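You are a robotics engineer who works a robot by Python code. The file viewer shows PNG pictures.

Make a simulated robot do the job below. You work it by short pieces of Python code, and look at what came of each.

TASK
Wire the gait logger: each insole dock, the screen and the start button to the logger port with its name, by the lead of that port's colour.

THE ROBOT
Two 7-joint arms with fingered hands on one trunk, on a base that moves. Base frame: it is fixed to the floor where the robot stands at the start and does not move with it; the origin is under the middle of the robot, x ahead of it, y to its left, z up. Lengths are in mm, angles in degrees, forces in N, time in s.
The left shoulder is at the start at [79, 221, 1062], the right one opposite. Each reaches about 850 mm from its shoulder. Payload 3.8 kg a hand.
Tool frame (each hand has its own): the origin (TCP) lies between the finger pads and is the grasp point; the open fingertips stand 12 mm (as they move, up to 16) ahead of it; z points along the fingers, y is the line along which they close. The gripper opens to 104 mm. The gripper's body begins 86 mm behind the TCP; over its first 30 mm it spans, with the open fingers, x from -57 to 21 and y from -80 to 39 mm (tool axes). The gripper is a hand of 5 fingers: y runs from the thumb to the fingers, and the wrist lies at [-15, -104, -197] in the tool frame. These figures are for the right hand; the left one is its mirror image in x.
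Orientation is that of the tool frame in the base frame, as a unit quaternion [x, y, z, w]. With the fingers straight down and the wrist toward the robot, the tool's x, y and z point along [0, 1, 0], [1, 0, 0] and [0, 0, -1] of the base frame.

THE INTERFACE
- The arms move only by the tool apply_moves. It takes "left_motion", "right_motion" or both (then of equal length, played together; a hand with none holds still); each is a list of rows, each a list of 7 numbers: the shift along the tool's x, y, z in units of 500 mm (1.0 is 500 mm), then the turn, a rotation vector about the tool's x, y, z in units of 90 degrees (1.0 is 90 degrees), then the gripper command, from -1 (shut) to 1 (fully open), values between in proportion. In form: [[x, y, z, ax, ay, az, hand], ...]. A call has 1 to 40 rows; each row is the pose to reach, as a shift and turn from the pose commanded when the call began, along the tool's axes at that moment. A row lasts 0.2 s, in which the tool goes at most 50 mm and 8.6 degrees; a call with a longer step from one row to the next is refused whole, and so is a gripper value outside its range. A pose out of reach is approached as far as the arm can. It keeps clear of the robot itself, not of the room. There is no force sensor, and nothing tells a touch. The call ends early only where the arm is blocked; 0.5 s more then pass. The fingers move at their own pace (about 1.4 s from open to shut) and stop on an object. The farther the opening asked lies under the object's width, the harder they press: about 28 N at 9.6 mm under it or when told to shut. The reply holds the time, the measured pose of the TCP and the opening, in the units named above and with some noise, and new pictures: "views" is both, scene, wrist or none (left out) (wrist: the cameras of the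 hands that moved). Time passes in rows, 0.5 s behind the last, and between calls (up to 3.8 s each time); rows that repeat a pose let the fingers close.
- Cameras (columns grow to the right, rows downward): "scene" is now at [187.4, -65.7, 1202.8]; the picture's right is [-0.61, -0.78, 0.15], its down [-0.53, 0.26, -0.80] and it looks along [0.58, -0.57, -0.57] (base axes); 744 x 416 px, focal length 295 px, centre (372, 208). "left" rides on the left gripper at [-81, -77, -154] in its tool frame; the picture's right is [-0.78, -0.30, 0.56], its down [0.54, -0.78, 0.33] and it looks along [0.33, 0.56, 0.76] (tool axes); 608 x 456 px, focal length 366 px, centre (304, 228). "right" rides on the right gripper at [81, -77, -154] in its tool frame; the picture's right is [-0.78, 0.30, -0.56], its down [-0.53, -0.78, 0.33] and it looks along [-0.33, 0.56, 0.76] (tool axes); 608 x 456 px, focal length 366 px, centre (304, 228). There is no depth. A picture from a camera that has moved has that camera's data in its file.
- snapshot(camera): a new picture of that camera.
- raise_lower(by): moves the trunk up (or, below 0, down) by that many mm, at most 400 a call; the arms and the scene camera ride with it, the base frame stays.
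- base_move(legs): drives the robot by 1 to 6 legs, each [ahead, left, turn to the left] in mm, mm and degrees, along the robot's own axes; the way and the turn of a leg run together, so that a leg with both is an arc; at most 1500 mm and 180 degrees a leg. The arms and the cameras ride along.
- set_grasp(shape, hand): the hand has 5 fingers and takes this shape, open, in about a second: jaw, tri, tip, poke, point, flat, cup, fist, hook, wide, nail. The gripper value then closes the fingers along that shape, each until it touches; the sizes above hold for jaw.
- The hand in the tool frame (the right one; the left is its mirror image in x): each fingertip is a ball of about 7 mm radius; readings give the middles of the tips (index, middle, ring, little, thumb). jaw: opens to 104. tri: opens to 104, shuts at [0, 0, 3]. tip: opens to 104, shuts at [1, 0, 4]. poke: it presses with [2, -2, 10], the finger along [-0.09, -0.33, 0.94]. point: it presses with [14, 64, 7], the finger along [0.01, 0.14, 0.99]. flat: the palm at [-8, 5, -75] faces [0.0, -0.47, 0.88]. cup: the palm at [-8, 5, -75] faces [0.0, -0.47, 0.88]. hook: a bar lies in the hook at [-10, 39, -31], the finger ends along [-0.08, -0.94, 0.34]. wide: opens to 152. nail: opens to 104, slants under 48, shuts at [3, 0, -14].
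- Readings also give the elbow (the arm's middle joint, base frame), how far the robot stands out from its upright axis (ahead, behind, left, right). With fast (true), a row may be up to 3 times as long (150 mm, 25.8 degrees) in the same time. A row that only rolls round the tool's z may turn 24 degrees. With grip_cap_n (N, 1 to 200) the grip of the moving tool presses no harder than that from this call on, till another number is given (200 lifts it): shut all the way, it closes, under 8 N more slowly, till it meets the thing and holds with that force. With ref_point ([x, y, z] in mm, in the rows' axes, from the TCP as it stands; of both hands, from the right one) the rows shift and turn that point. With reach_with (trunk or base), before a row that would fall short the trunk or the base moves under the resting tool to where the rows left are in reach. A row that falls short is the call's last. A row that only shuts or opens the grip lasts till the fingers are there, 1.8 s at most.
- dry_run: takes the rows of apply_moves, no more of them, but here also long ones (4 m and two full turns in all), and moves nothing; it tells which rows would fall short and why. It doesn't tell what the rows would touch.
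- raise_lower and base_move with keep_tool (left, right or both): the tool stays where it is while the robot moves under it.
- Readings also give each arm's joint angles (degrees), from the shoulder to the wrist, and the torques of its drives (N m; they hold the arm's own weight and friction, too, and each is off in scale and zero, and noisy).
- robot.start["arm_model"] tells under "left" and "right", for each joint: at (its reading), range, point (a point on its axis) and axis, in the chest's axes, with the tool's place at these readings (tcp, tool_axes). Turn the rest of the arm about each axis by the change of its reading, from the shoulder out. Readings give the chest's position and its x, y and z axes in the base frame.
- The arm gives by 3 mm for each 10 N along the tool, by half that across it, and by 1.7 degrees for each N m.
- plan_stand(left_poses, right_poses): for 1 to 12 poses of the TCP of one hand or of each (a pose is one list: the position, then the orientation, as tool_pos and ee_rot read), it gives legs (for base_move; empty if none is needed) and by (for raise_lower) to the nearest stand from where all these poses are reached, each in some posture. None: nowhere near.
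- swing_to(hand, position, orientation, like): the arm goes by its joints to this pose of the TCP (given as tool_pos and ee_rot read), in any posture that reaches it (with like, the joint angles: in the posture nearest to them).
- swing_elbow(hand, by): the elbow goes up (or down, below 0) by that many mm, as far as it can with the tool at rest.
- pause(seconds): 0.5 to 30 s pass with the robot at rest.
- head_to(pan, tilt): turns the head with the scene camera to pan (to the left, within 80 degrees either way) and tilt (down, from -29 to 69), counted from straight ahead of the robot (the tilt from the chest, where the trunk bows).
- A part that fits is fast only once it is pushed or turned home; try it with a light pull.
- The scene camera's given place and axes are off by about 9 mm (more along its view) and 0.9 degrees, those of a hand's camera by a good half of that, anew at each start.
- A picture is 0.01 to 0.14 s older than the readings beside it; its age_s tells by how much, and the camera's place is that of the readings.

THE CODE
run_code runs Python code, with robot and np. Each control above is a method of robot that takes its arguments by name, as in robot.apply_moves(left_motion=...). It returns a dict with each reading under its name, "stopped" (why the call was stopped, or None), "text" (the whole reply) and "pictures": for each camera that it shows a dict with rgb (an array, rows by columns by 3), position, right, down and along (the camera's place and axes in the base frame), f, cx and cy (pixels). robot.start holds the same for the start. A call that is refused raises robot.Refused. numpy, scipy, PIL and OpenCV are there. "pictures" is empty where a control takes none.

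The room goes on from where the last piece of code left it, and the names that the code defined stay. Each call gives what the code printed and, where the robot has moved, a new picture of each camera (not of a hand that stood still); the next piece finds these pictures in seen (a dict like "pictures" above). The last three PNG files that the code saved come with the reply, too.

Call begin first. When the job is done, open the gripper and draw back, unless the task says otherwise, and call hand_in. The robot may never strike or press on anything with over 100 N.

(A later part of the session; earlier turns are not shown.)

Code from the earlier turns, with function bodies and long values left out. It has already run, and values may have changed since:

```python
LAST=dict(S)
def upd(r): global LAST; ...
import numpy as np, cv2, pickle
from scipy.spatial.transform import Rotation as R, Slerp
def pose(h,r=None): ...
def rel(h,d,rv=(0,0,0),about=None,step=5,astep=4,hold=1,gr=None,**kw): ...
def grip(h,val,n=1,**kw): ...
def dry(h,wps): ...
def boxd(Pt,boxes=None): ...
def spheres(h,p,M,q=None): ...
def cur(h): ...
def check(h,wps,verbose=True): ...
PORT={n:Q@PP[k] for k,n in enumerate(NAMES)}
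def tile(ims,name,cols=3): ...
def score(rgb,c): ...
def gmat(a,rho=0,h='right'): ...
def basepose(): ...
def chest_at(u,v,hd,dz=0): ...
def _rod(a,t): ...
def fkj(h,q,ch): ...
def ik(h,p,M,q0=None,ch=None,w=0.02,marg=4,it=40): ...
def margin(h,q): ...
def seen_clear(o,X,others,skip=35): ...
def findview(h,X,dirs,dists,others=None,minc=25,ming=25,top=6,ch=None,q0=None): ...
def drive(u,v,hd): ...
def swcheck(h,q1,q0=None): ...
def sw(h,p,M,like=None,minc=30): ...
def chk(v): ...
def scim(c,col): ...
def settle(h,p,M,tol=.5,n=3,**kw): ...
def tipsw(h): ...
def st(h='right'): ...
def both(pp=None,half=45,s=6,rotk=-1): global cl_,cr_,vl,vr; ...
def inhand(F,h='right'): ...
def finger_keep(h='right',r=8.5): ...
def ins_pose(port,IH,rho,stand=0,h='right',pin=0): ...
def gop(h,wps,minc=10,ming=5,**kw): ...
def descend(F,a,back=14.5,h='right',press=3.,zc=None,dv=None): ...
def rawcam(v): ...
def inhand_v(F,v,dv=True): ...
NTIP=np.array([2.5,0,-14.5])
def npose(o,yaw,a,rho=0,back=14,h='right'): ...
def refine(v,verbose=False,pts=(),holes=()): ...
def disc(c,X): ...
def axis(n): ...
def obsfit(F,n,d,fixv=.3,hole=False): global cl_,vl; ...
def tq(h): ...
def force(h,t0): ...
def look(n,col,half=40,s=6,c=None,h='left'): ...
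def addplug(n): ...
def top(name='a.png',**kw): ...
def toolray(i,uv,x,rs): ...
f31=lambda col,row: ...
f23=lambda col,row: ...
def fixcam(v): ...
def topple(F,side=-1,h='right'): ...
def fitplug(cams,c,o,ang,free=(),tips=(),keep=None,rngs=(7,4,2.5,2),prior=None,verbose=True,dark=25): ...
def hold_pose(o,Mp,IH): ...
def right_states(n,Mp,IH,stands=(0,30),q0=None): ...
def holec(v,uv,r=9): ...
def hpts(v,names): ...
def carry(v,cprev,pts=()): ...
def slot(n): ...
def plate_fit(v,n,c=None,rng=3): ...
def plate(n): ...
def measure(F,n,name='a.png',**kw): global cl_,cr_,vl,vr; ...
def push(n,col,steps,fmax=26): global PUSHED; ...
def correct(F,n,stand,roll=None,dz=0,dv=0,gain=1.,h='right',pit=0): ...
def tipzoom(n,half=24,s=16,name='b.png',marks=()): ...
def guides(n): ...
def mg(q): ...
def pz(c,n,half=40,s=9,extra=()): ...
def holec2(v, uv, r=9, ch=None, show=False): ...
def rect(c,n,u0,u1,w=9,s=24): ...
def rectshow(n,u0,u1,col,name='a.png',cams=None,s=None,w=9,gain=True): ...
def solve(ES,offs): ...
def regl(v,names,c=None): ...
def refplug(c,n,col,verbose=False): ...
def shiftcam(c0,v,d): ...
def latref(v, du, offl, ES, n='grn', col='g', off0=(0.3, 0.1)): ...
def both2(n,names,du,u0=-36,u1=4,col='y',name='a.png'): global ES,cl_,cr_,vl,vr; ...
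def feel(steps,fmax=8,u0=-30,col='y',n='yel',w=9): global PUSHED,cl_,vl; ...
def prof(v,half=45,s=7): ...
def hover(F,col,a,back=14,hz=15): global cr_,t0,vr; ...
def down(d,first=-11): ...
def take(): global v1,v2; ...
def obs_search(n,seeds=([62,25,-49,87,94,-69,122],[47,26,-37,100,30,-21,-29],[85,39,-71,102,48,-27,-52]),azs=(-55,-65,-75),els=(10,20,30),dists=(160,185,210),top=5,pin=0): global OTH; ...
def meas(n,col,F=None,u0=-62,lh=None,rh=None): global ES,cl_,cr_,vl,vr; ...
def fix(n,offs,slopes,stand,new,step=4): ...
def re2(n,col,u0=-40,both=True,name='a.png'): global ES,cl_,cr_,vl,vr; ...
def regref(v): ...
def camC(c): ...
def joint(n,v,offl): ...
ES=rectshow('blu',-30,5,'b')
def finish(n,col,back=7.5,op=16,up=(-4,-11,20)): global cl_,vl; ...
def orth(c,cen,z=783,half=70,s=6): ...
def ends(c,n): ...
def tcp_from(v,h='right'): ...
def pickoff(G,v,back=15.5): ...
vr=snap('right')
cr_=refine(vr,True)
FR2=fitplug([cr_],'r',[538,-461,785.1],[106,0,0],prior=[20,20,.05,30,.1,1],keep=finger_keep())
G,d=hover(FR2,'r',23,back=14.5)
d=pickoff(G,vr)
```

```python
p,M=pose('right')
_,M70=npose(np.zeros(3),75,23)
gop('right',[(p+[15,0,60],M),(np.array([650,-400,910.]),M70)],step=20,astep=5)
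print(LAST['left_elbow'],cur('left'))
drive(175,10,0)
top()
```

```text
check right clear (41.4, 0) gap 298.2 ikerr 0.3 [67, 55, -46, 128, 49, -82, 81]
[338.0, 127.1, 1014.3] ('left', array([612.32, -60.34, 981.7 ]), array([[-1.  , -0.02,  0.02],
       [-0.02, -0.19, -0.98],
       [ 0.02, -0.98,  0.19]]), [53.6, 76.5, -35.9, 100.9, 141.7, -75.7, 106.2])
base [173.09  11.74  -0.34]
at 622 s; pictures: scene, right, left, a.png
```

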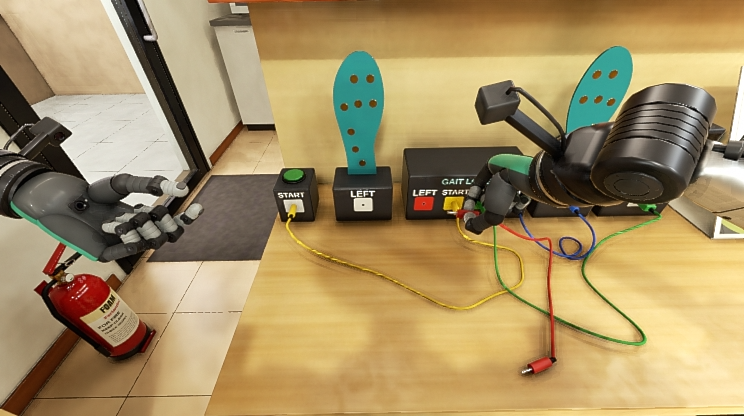

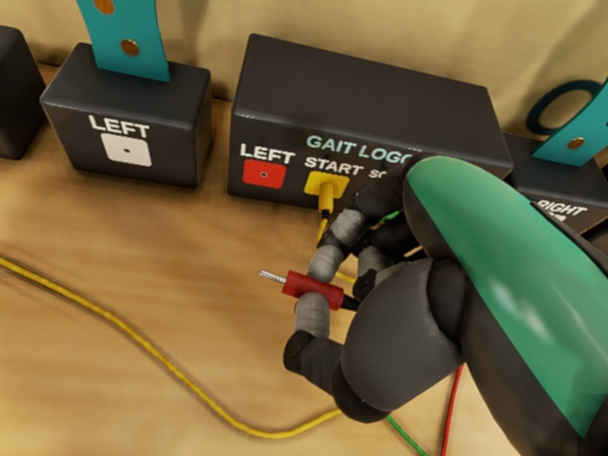

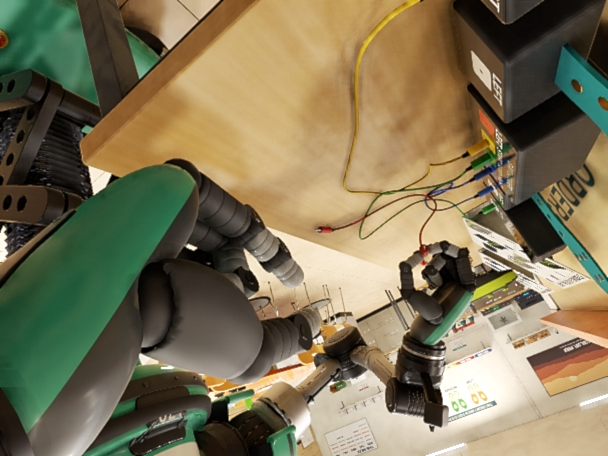

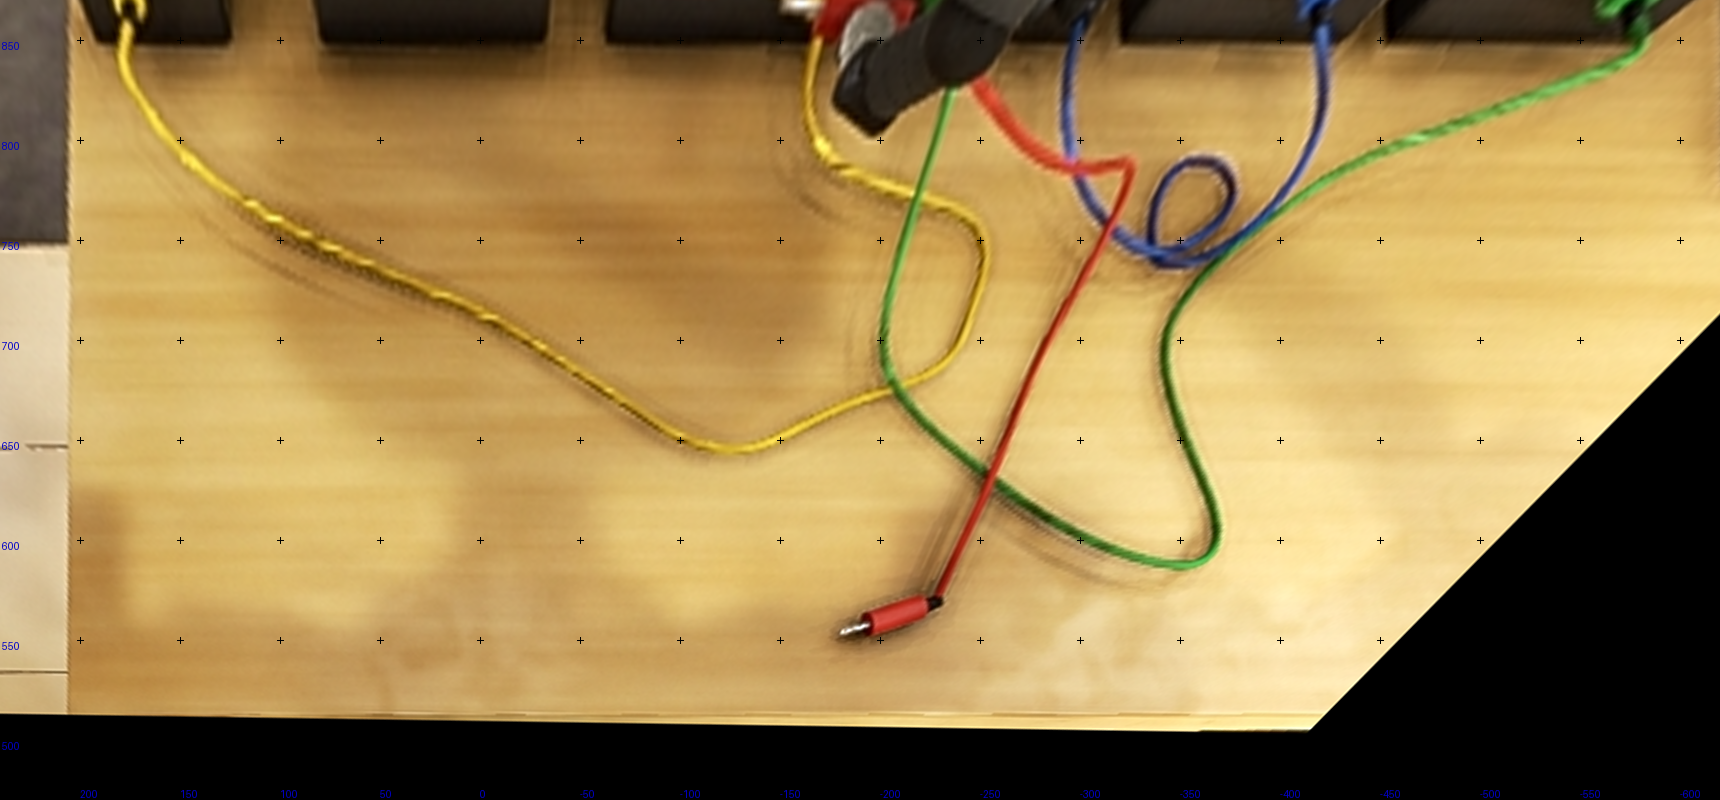

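```python
a=23; rho=9
IH=(NTIP+gmat(a).T@np.array([14.5,0,-2.5]),gmat(a).T)
p,M=pose('right'); print(p)
pi_,Mi=ins_pose(PORT['red'],IH,rho,30,pin=14)
sl=Slerp([0,1],R.from_matrix([M,Mi]))
wps=[(np.array([745,-70,885.]),sl(.6).as_matrix()),(pi_+[-15,8,25],sl(.95).as_matrix()),(pi_,Mi)]
print(pi_); print(check('right',wps)); print(dry('right',wps)[:100])
for r_ in (5,9,13):
    p2,M2=ins_pose(PORT['red'],IH,r_,-1,pin=0); Pt,rad=spheres('right',p2,M2); print(r_,(boxd(Pt)-rad).round())
```

```text
[ 701.98 -121.26  910.9 ]
[792.74 -92.17 812.33]
check right clear (13.5, 2) gap 191.2 ikerr 0.0 [83, 20, -73, 86, 37, -111, 152]
(13.5, 191.2, np.float64(0.0351346571028325))
every row is in reach
right fingertips at the last pose, as now bent (base frame): [[712.0, -359.0, 
5 [ 5.  5.  8. 12. 11. 11. 16. 16. 34. 34. 18. 26. 59. 48. 91.  8. 45.]
9 [ 5.  5.  8. 12.  8.  9. 14. 16. 31. 31. 18. 26. 59. 49. 91. 12. 47.]
13 [ 5.  5.  8. 12.  6.  8. 13. 16. 28. 28. 18. 26. 59. 50. 91. 19. 50.]
at 622 s; pictures: scene
```

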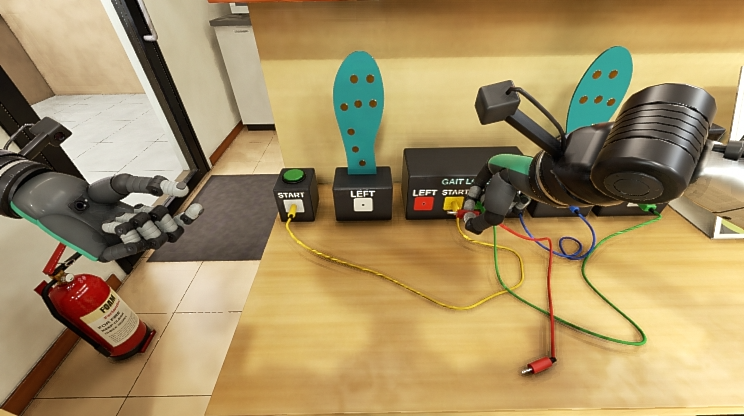

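```python
gop('right',wps,minc=5,step=20,astep=5)
upd(robot.swing_elbow(hand='right',by=60))
st(); print(cur('right'))
allr=obs_search('red',seeds=([62,25,-49,87,94,-69,122],),azs=(-70,-76,-80),els=(10,20,30),dists=(215,240,260),top=10)
```

```text
check right clear (13.5, 2) gap 191.2 ikerr 0.0 [83, 20, -73, 86, 37, -111, 152]
[790.97 -92.76 813.5 ] tips [ 789.1  -103.09  827.11  788.55  -83.25  829.67] tq [21.64, -0.13, 4.76, 1.06, -0.44, -0.53, -0.08] op 5.5
('right', array([790.97, -92.76, 813.5 ]), array([[ 0.92,  0.  ,  0.39],
       [-0.06, -0.99,  0.14],
       [ 0.38, -0.15, -0.91]]), [94.8, 22.1, -88.4, 85.9, 51.1, -104.9, 159.2])
home q [  96.   17.  -88.   73.   50. -100.  153.] 0.059967439935270234 (6.3, 0)
seed [62, 25, -49, 87, 94, -69, 122]
12.8 [709.21  -1.96 851.82] [60, 35, -47, 91, 97, -72, 105] (-80, 30, 260, (510, 110), 29.6, 47.7)
12.0 [712.21 -19.02 841.82] [60, 32, -48, 89, 95, -71, 105] (-80, 30, 240, (510, 110), 19.6, 43.8)
11.4 [703.94  -8.88 847.75] [58, 36, -47, 96, 93, -68, 109] (-76, 30, 260, (510, 110), 25.4, 47.4)
11.4 [707.41 -18.04 878.71] [61, 34, -46, 93, 99, -72, 122] (-80, 30, 260, (510, 110), 52.0, 18.8)
11.2 [702.02 -25.26 874.46] [59, 35, -46, 98, 95, -68, 125] (-76, 30, 260, (510, 110), 52.5, 18.5)
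10.7 [740.96 -13.71 843.3 ] [66, 34, -53, 95, 83, -70, 141] (-80, 30, 260, (500, 250), 32.0, 37.6)
10.1 [708.13 -25.69 837.75] [58, 33, -48, 94, 91, -67, 108] (-76, 30, 240, (510, 110), 15.4, 42.5)
9.3 [706.03  -6.34 850.49] [51, 33, -41, 90, 103, -68, 104] (-80, 20, 260, (510, 110), 16.9, 50.9)
8.7 [739.26 -14.1  833.21] [63, 35, -53, 99, 76, -66, 141] (-76, 30, 260, (500, 250), 21.3, 42.9)
8.4 [736.87 -20.48 847.74] [60, 34, -48, 94, 92, -66, 146] (-80, 20, 260, (500, 250), 25.1, 35.7)
at 628 s; pictures: scene, right
```

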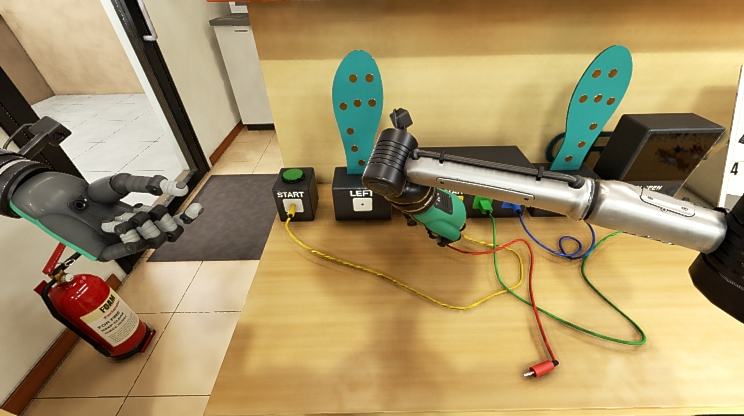

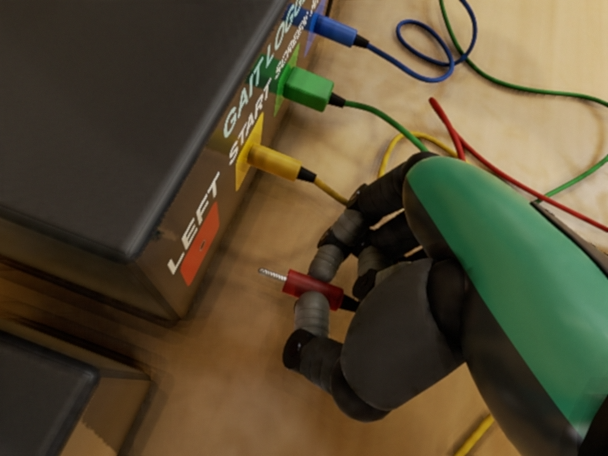

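```python
_,plo,Mlo,qlo,info=allr[0][7]; print(info)
Pt,rad=spheres('left',plo,Mlo,qlo); print((boxd(Pt)-rad).round())
gop('left',[(plo+[-40,120,70],Mlo),(plo+[0,0,3],Mlo)],minc=15,ming=15,step=30)
print(cur('left'))
F=meas('red','r')
```

```text
(-80, 20, 260, (510, 110), 16.9, 50.9)
[ 44.  70.  28.  78.  22.  21.  20.  22.  17.  17.  77.  35.  47.  50.  68.  25.  53.  83.  85.  95. 112. 148. 177. 231.]
check left clear (19.9, 9) gap 48.6 ikerr 0.0 [59, 39, -52, 90, 112, -62, 102]
('left', array([707.35,  -6.5 , 851.8 ]), array([[-0.98,  0.14, -0.17],
       [ 0.14, -0.19, -0.97],
       [-0.17, -0.97,  0.17]]), [59.6, 38.7, -53.1, 89.3, 113.2, -61.3, 100.8])
plate red 33 shift [-0.44 -0.06  0.55]
plate red 63 shift [-0.17  0.57  0.44]
fit r o [804.32 -92.53 823.94] ang [ 1.52  1.32 -0.  ] n [20, 56] med 0.26 sd [0.19 0.16 0.27 0.88 2.39 0.  ]
tip rel [-29.57   1.86   0.26]
at 630 s; pictures: scene, left, a.png, b.png
```

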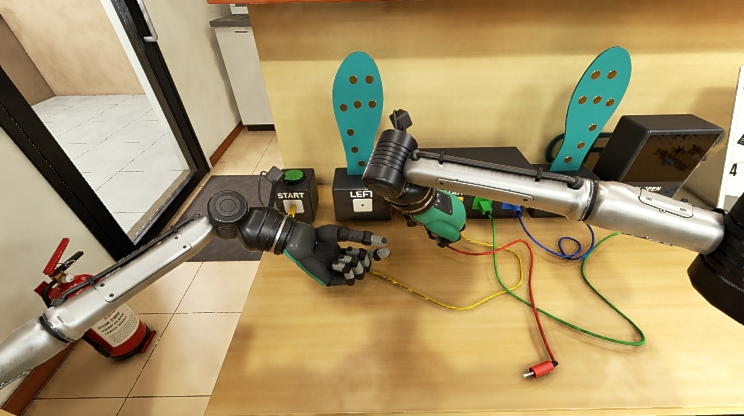

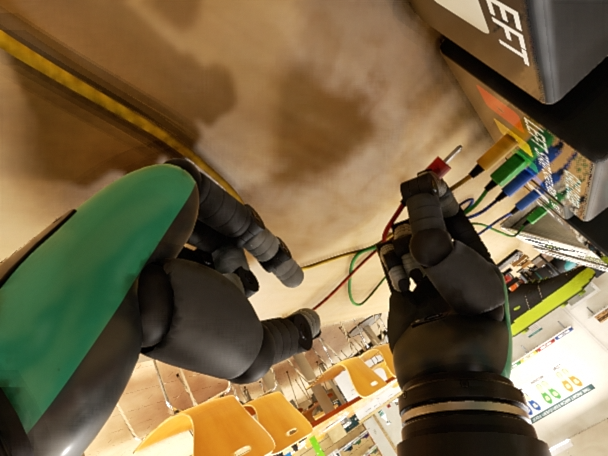

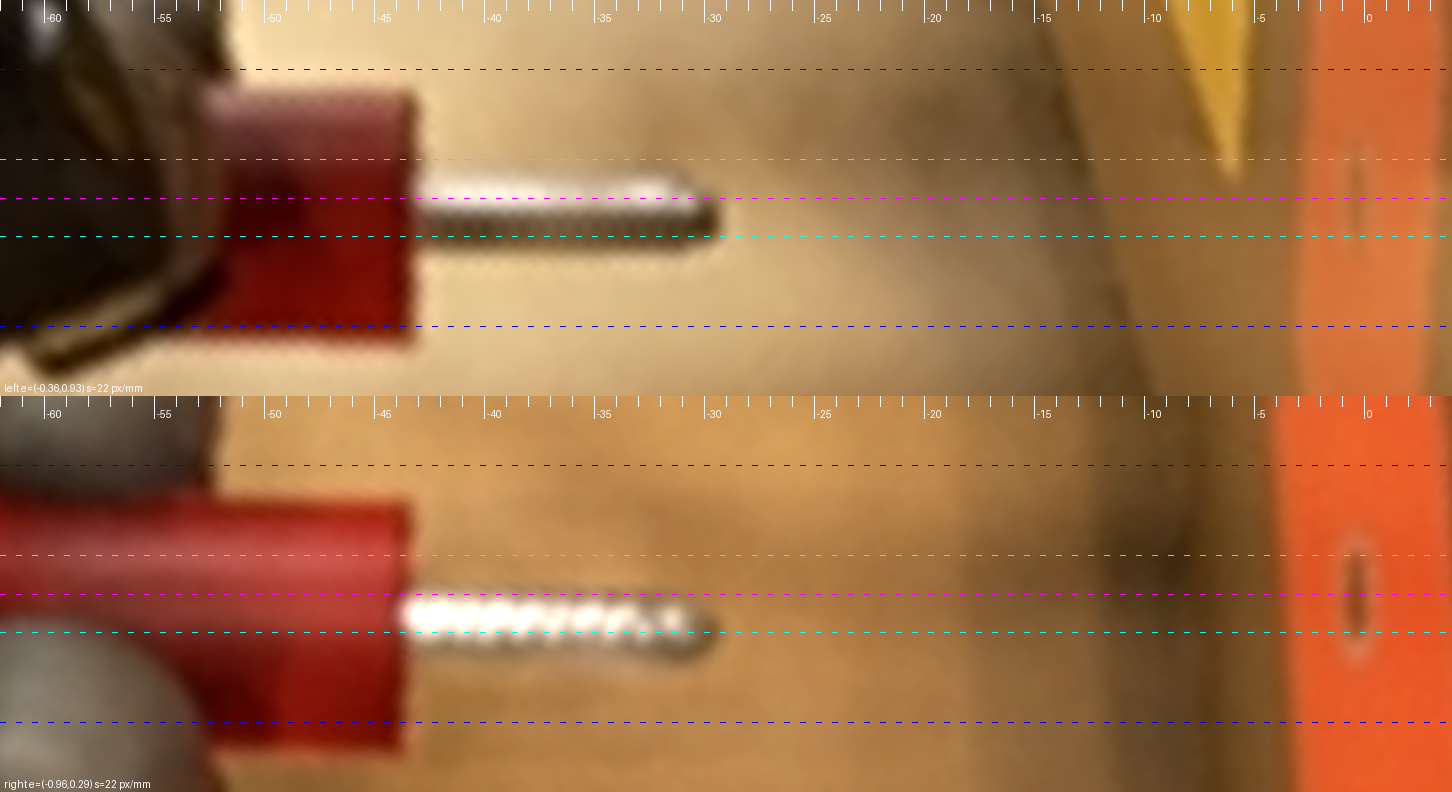

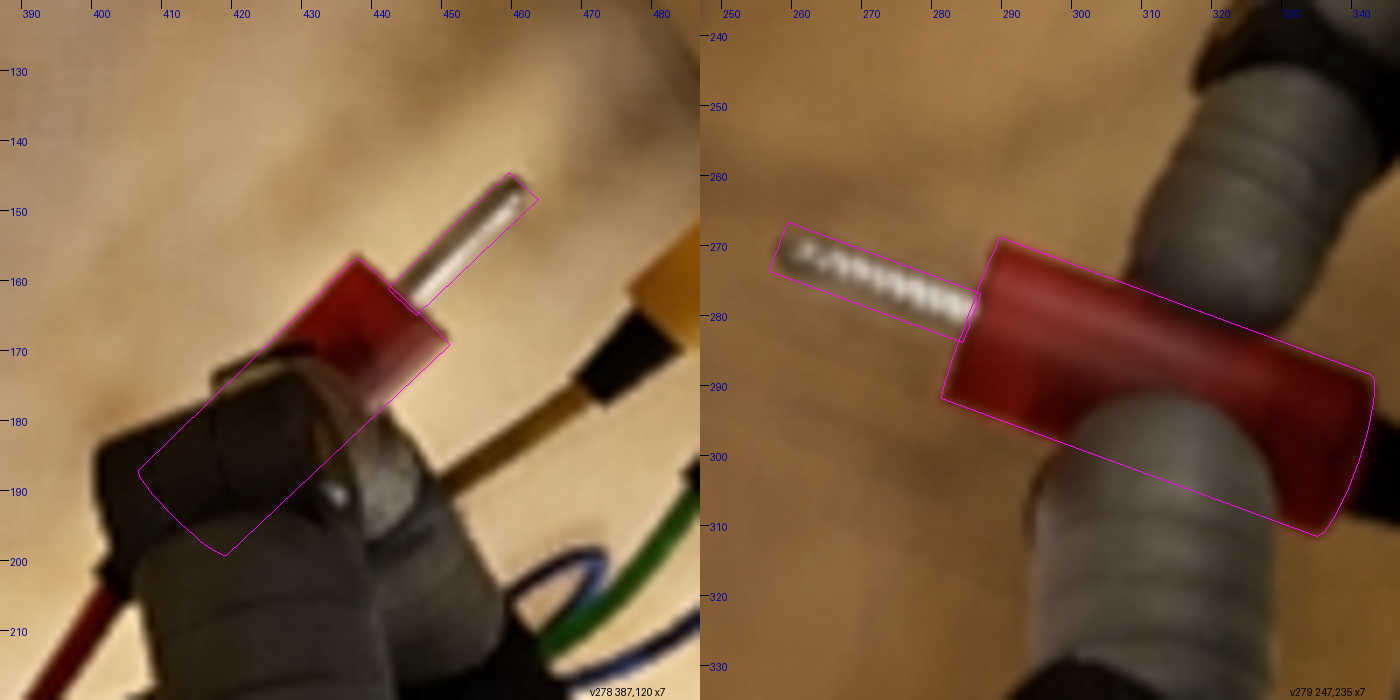

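```python
CR0=dict(cr_); o_=solve(ES,[-.85,-1.6]); XC=camC(CR0).T@(PORT['red']+[-29.3,o_[0],o_[1]]-CR0['position'])
REFN,REFC='grn','g'; G0=refplug(CR0,REFN,REFC,True)
fix('red',[-.85,-1.6],[0,-1.2],29.3,8)
re2('red','r'); st()
tile([pz(cr_,'red',half=60,s=6)],'b.png',cols=1)
```

```text
fit g o [ 847.04 -210.79  824.03] ang [-0.08  0.01  0.01] n [62] med 0.19 sd [0.17 0.14 0.02 0.29 0.1  0.1 ]
offset v,z [ 1.58 -0.29] yaw,pit [1.4 0.6]
plate: few edges 0
[812.83 -93.45 813.5 ] tips [ 810.75 -103.69  827.15  810.75  -83.83  829.65] tq [23.25, -0.2, 4.36, 1.65, -0.52, -0.39, 0.01] op 5.4
at 632 s; pictures: scene, right, a.png, b.png
```

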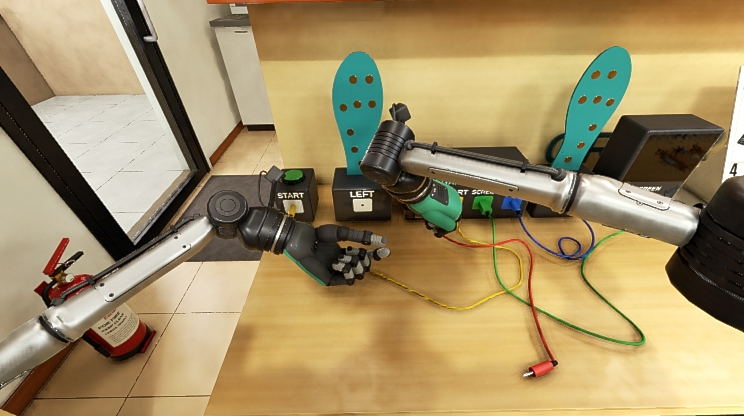

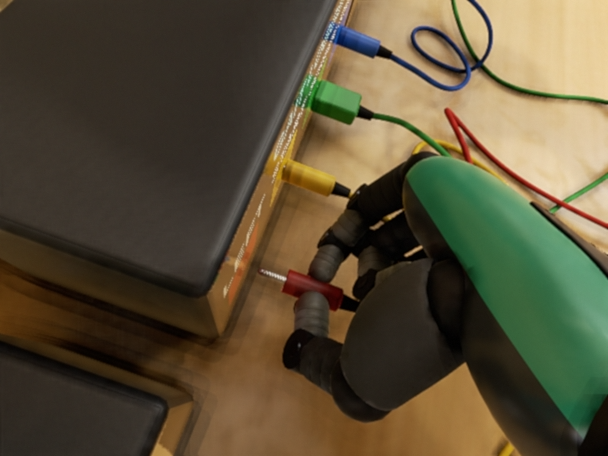

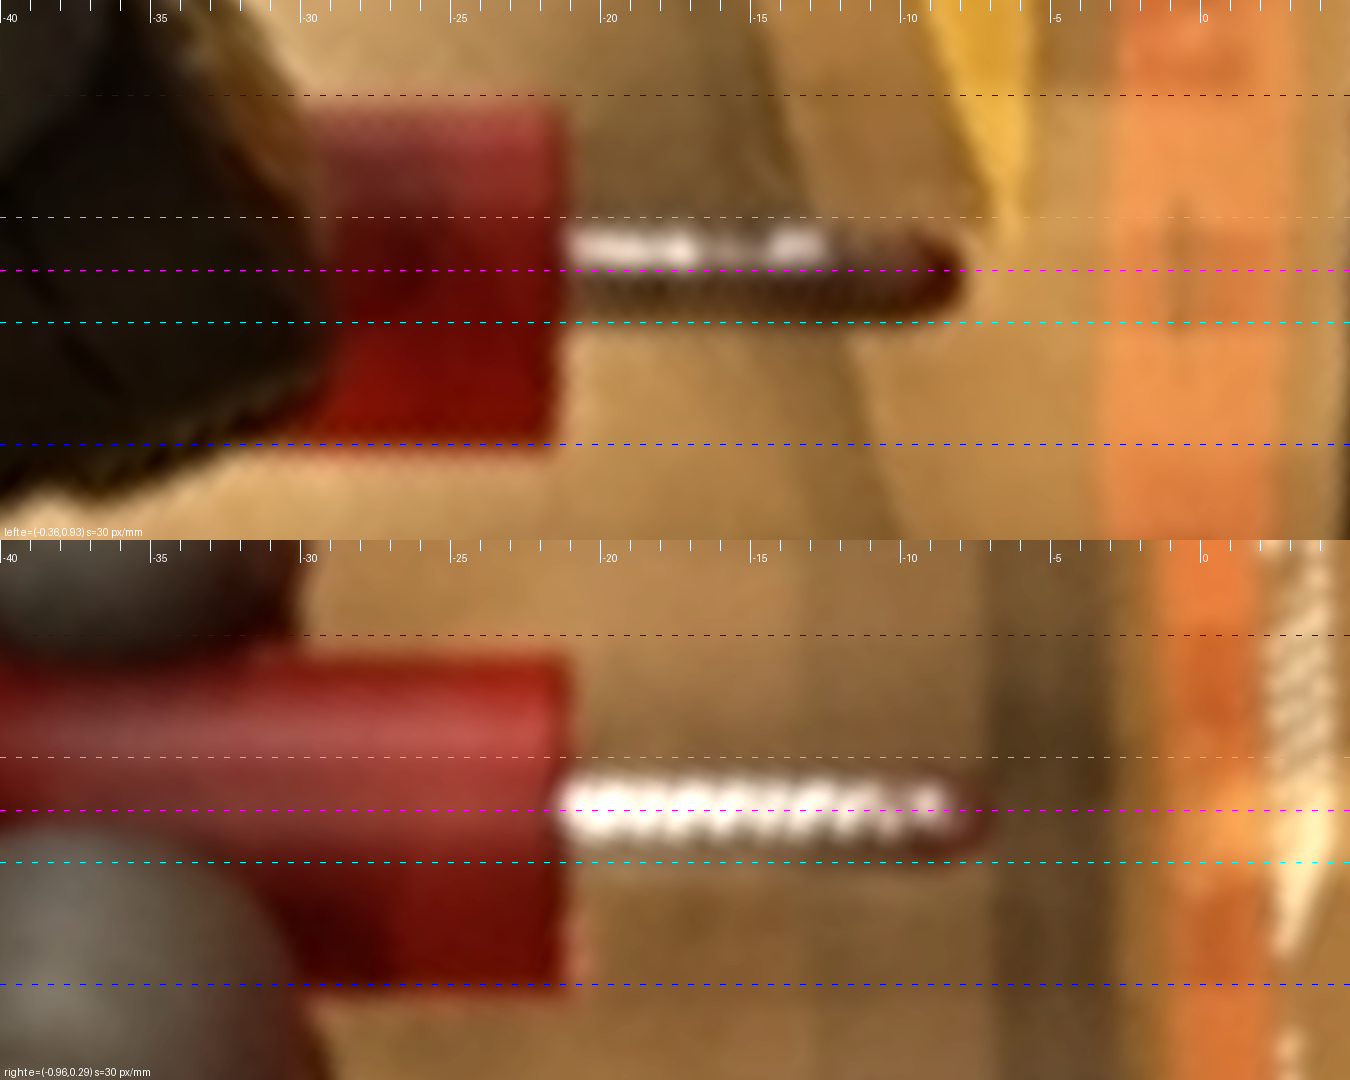

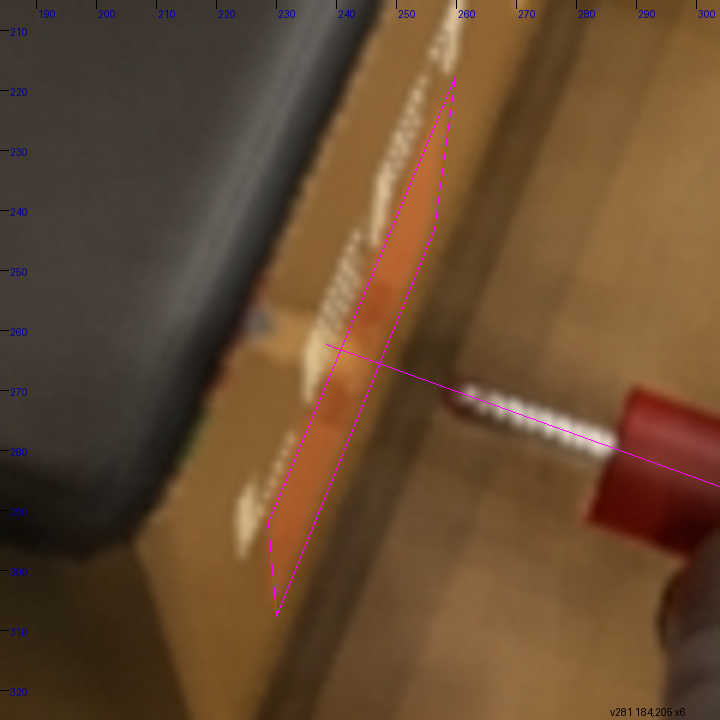

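```python
def refplug(c,n,col,verbose=False):
    return fitplug([c],col,PORT[n]-[.5,0,0],[0,0,0],prior=[20,20,.02,.3,.1,.1],keep=lambda cam,X,q: X[0]<-7,verbose=verbose,rngs=(4,2.5,2,2))
def joint2(n,v,offl,refs):
    global REFN,REFC,G0
    out=[]
    for REFN,REFC in refs:
        G0=refplug(CR0,REFN,REFC); c,tip=joint(n,v,offl); out.append(tip)
    return c,np.mean(out,0)
cr_,tip=joint2('red',vr,-.3,[('grn','g'),('yel','y')])
rel('right',[-tip[0]-3,-tip[1]*.8,-tip[2]*.8],step=2,hold=2)
re2('red','r',u0=-30)
for o_ in (-.5,0,.5): print(joint2('red',vr,o_,[('grn','g'),('yel','y')])[1])
```

```text
cam shift [-0.31 -0.36  0.32] tip [-7.19 -0.37 -0.46]
cam shift [-0.22  0.18  0.52] tip [-7.11  0.16 -0.26]
plate red 10 shift [ 0.96 -0.    0.06]
cam shift [-0.28  0.31  0.68] tip [-3.21 -0.71 -0.82]
cam shift [-0.19  0.76  0.86] tip [-3.12 -0.26 -0.64]
[-3.17 -0.48 -0.73]
cam shift [-0.19  1.16  1.54] tip [-3.12  0.15  0.04]
cam shift [-0.05  1.18  1.56] tip [-2.99  0.16  0.06]
[-3.05  0.16  0.05]
cam shift [-0.14  1.99  2.39] tip [-3.07  0.98  0.89]
cam shift [-0.01  1.6   2.26] tip [-2.95  0.59  0.76]
[-3.01  0.78  0.83]
at 633 s; pictures: scene, right, a.png
```

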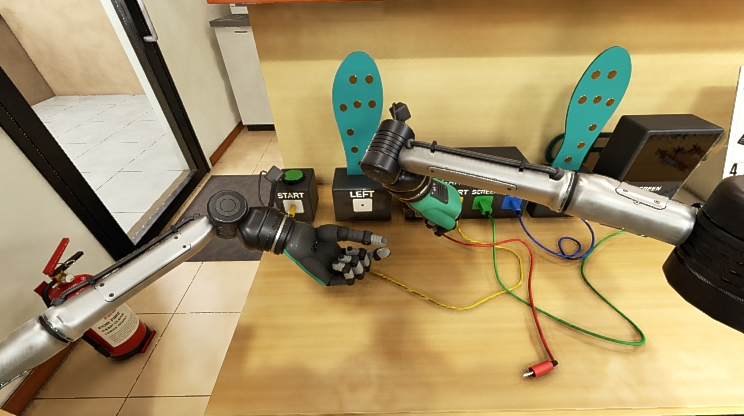

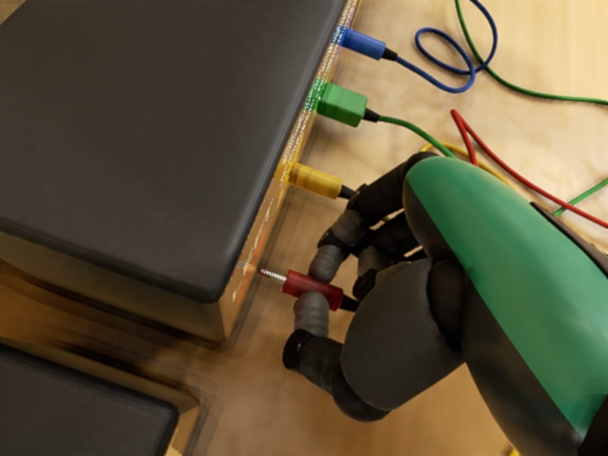

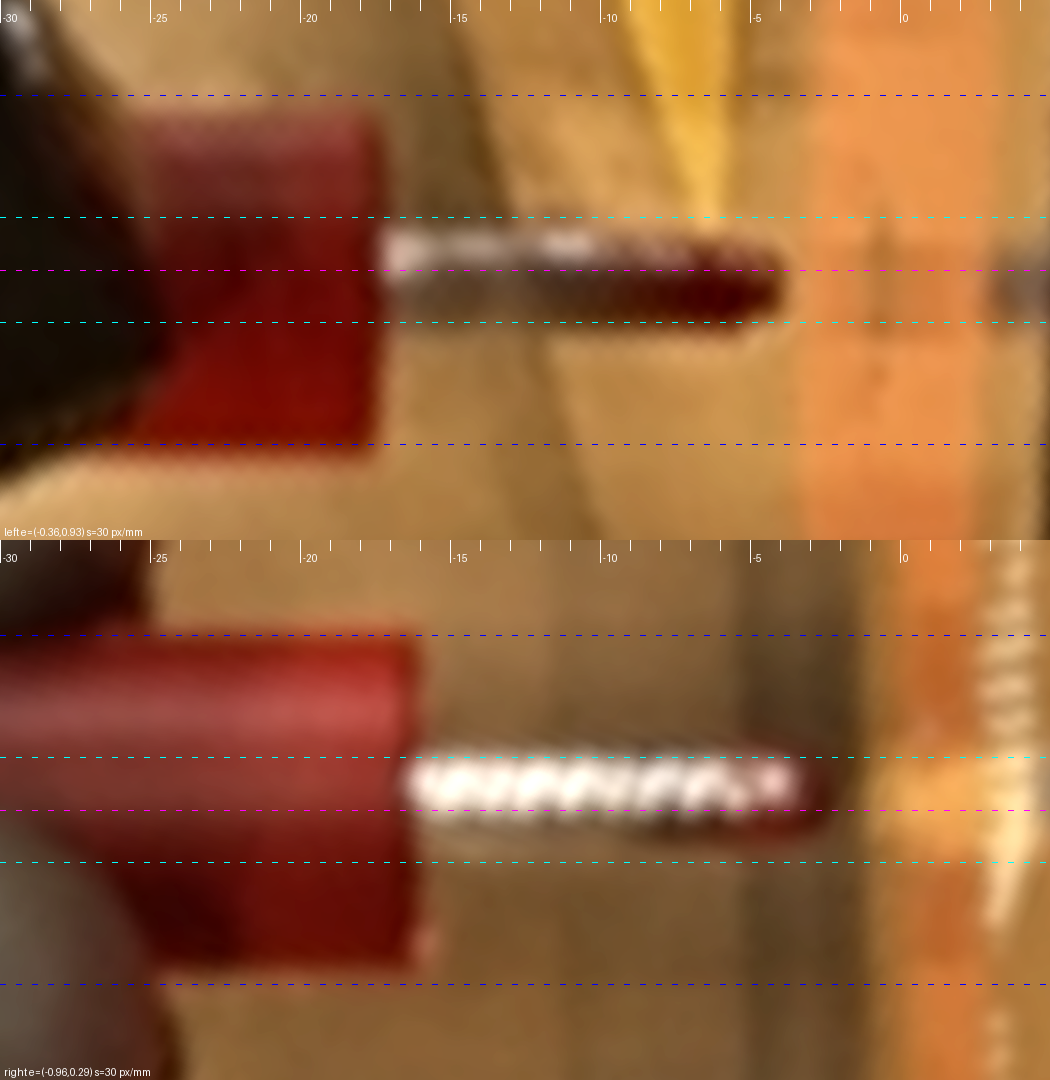

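```python
t0=tq('right'); PUSHED=np.zeros(3)
feel([[1.5,0.2,0.5],[2,0,0],[2,0,0],[2,0,0],[2,0,0.1]],fmax=6,col='r',n='red')
```

```text
[1.5 0.2 0.5] [ 0.3  0.3 -0.6] [819.3 -92.8 814.2] op 5.4
[3.5 0.2 0.5] [ 0.3  0.2 -0.7] [822.2 -94.1 814. ] op 5.4
[5.5 0.2 0.5] [-0.4 -0.   0.7] [822.8 -93.1 813.4] op 5.4
[7.5 0.2 0.5] [ 2.7  0.2 -1.4] [824.9 -93.  814.5] op 5.0
[9.5 0.2 0.6] [ 1.5  1.  -0.7] [826.4 -93.9 814.9] op 3.5
at 637 s; pictures: scene, right, a.png
```

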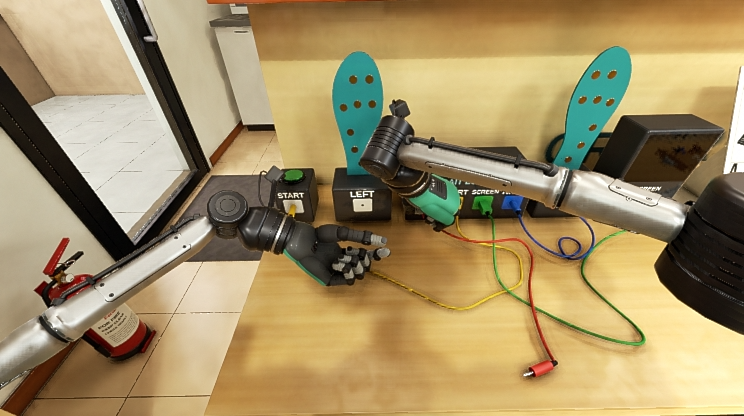

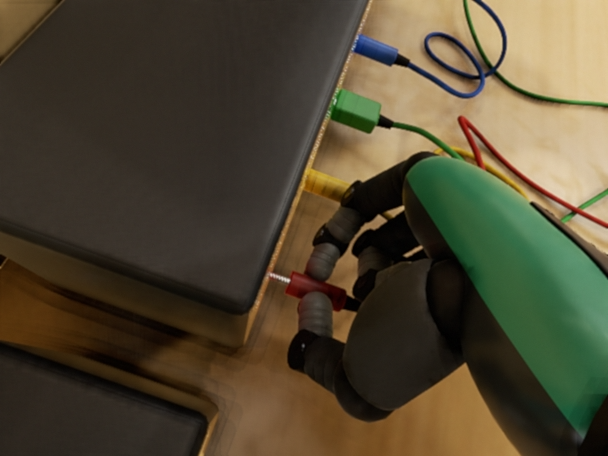

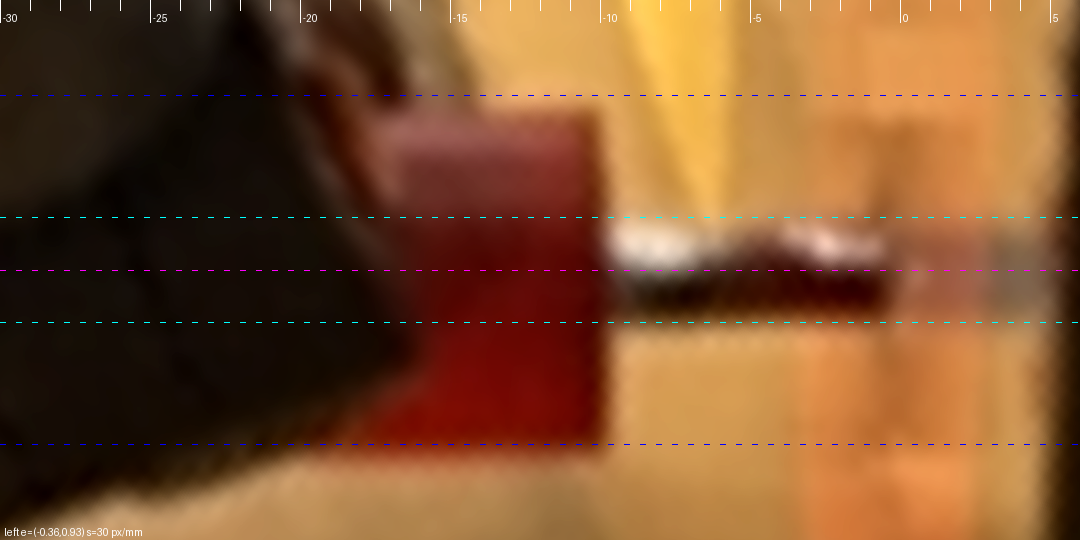

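```python
grip('right',-1,n=1,grip_cap_n=24)
feel([[2,0,0.2],[2,0,0.2],[2,0,0.2],[2,0,0.2],[2,0,0.1]],fmax=17,col='r',n='red'); st()
```

```text
[11.5  0.2  0.8] [ 3.2  0.3 -1.2] [828.7 -93.8 814.9] op 3.0
[13.5  0.2  1. ] [ 4.5  1.2 -2.3] [829.5 -93.3 814.9] op 2.5
[15.5  0.2  1.2] [ 5.8  0.8 -0.7] [830.6 -93.9 813.4] op 2.4
[17.5  0.2  1.4] [ 7.7  0.7 -1.4] [832.6 -92.9 814.1] op 2.4
[19.5  0.2  1.5] [11.3  1.2 -2.5] [833.5 -93.6 815.2] op 2.4
[833.45 -93.62 815.2 ] tips [ 832.09 -103.36  826.16  827.08  -85.36  830.43] tq [26.44, -0.27, 4.64, -0.74, -1.64, 1.42, 0.16] op 2.4
at 641 s; pictures: scene, right, a.png
```

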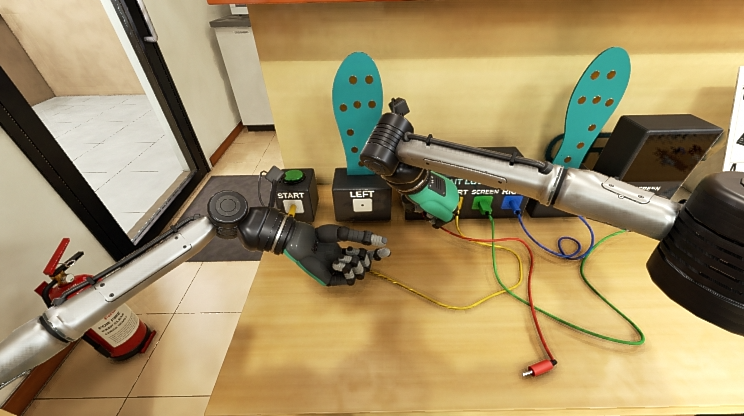

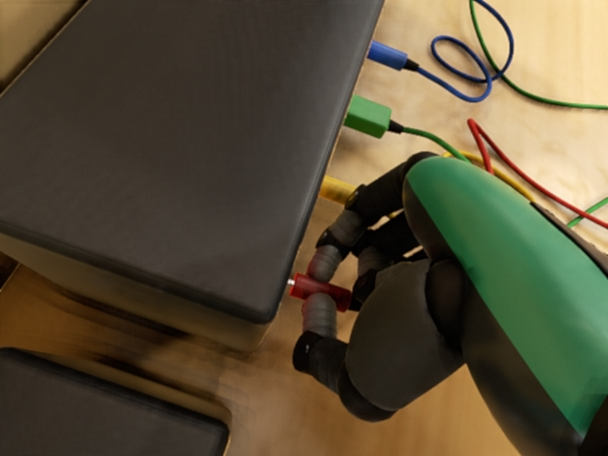

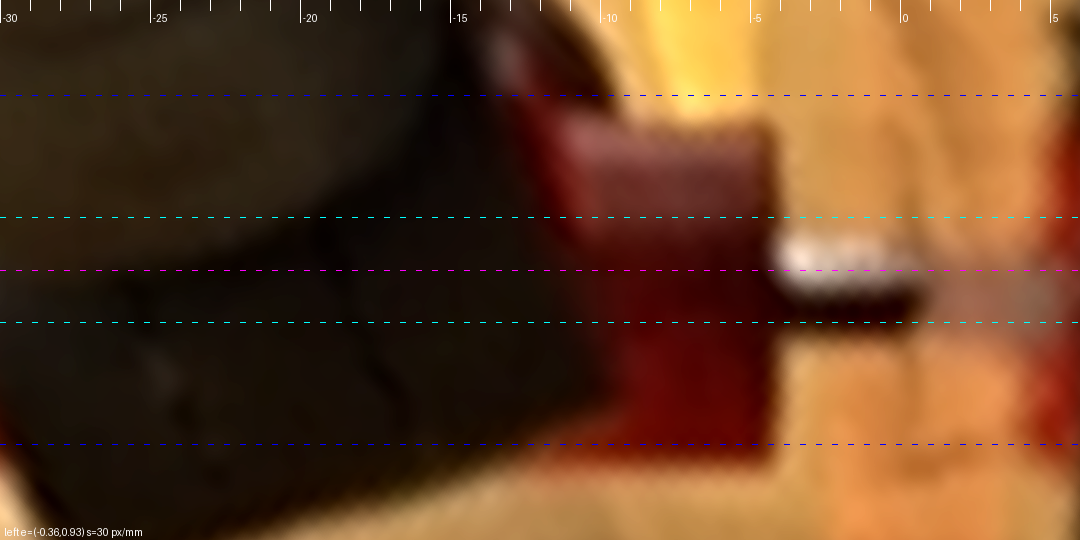

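```python
feel([[2,0,0],[2,0,0],[1.5,0,0]],fmax=18,col='r',n='red'); st()
```

```text
[21.5  0.2  1.5] [14.   1.4 -2.1] [834.2 -94.6 815.3] op 2.4
[23.5  0.2  1.5] [12.1  1.5 -1.2] [837.7 -92.2 814.7] op 2.6
[25.   0.2  1.5] [11.7  1.9 -1.5] [838.3 -93.6 815.3] op 2.6
[838.32 -93.61 815.3 ] tips [ 836.94 -103.35  826.26  831.96  -85.34  830.53] tq [27.76, -0.62, 4.6, -0.45, -1.62, 1.67, 0.12] op 2.6
at 643 s; pictures: scene, right, a.png
```

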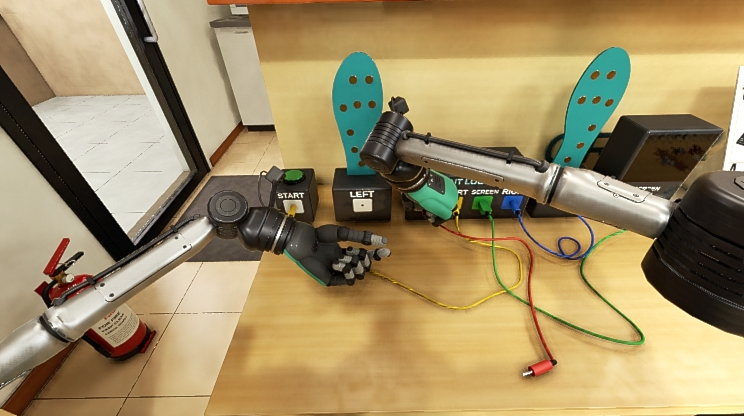

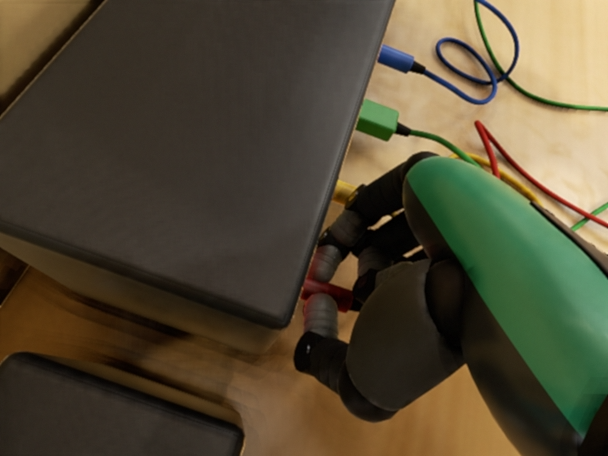

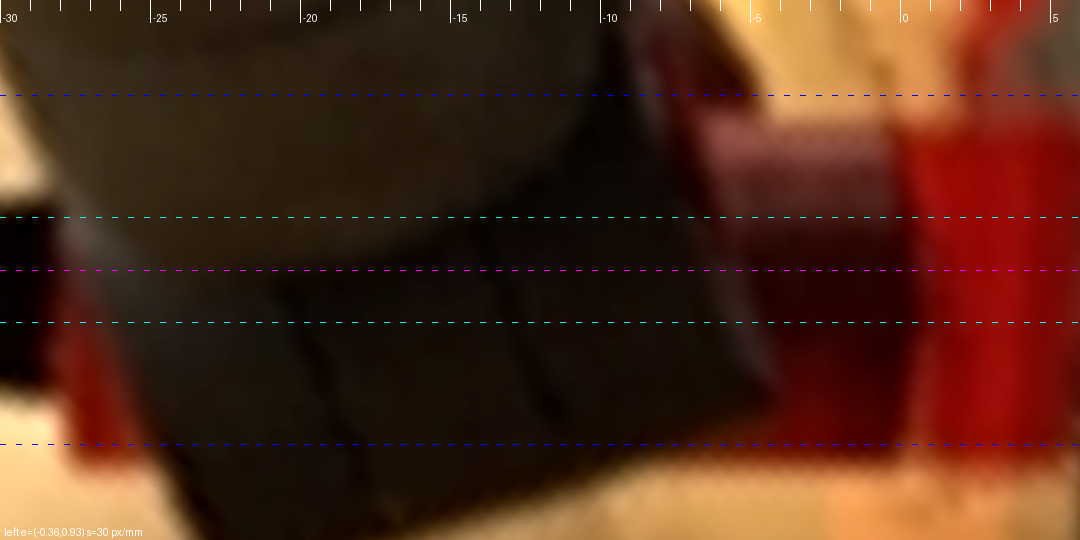

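```python
feel([[1.5,0,0],[1.5,0,0],[1.5,0,0]],fmax=17,col='r',n='red')
finish('red','r',back=8,op=14.5)
```

```text
[26.5  0.2  1.5] [14.5  2.  -1.7] [839.5 -91.4 814. ] op 2.6
[28.   0.2  1.5] [18.9  2.  -1.5] [839.8 -91.2 814.2] op 2.6
unloaded [ 1.16  0.39 -3.31]
pull [-1.03  0.04 -2.14]
pull [-2.48  0.14 -2.32]
pull [-7.58 -1.19 -2.14]
press [ 6.76 -0.15 -0.79]
rest [ 0.33 -0.11 -1.67]
[837.03 -93.85 814.5 ] tips [ 834.56 -111.13  825.34  834.22  -80.28  831.44] tq [23.96, -0.51, 3.93, 1.06, -0.5, -0.35, -0.07] op 15.3
open [ 0.49 -0.38 -1.  ]
at 651 s; pictures: scene, right, a.png, b.png
```

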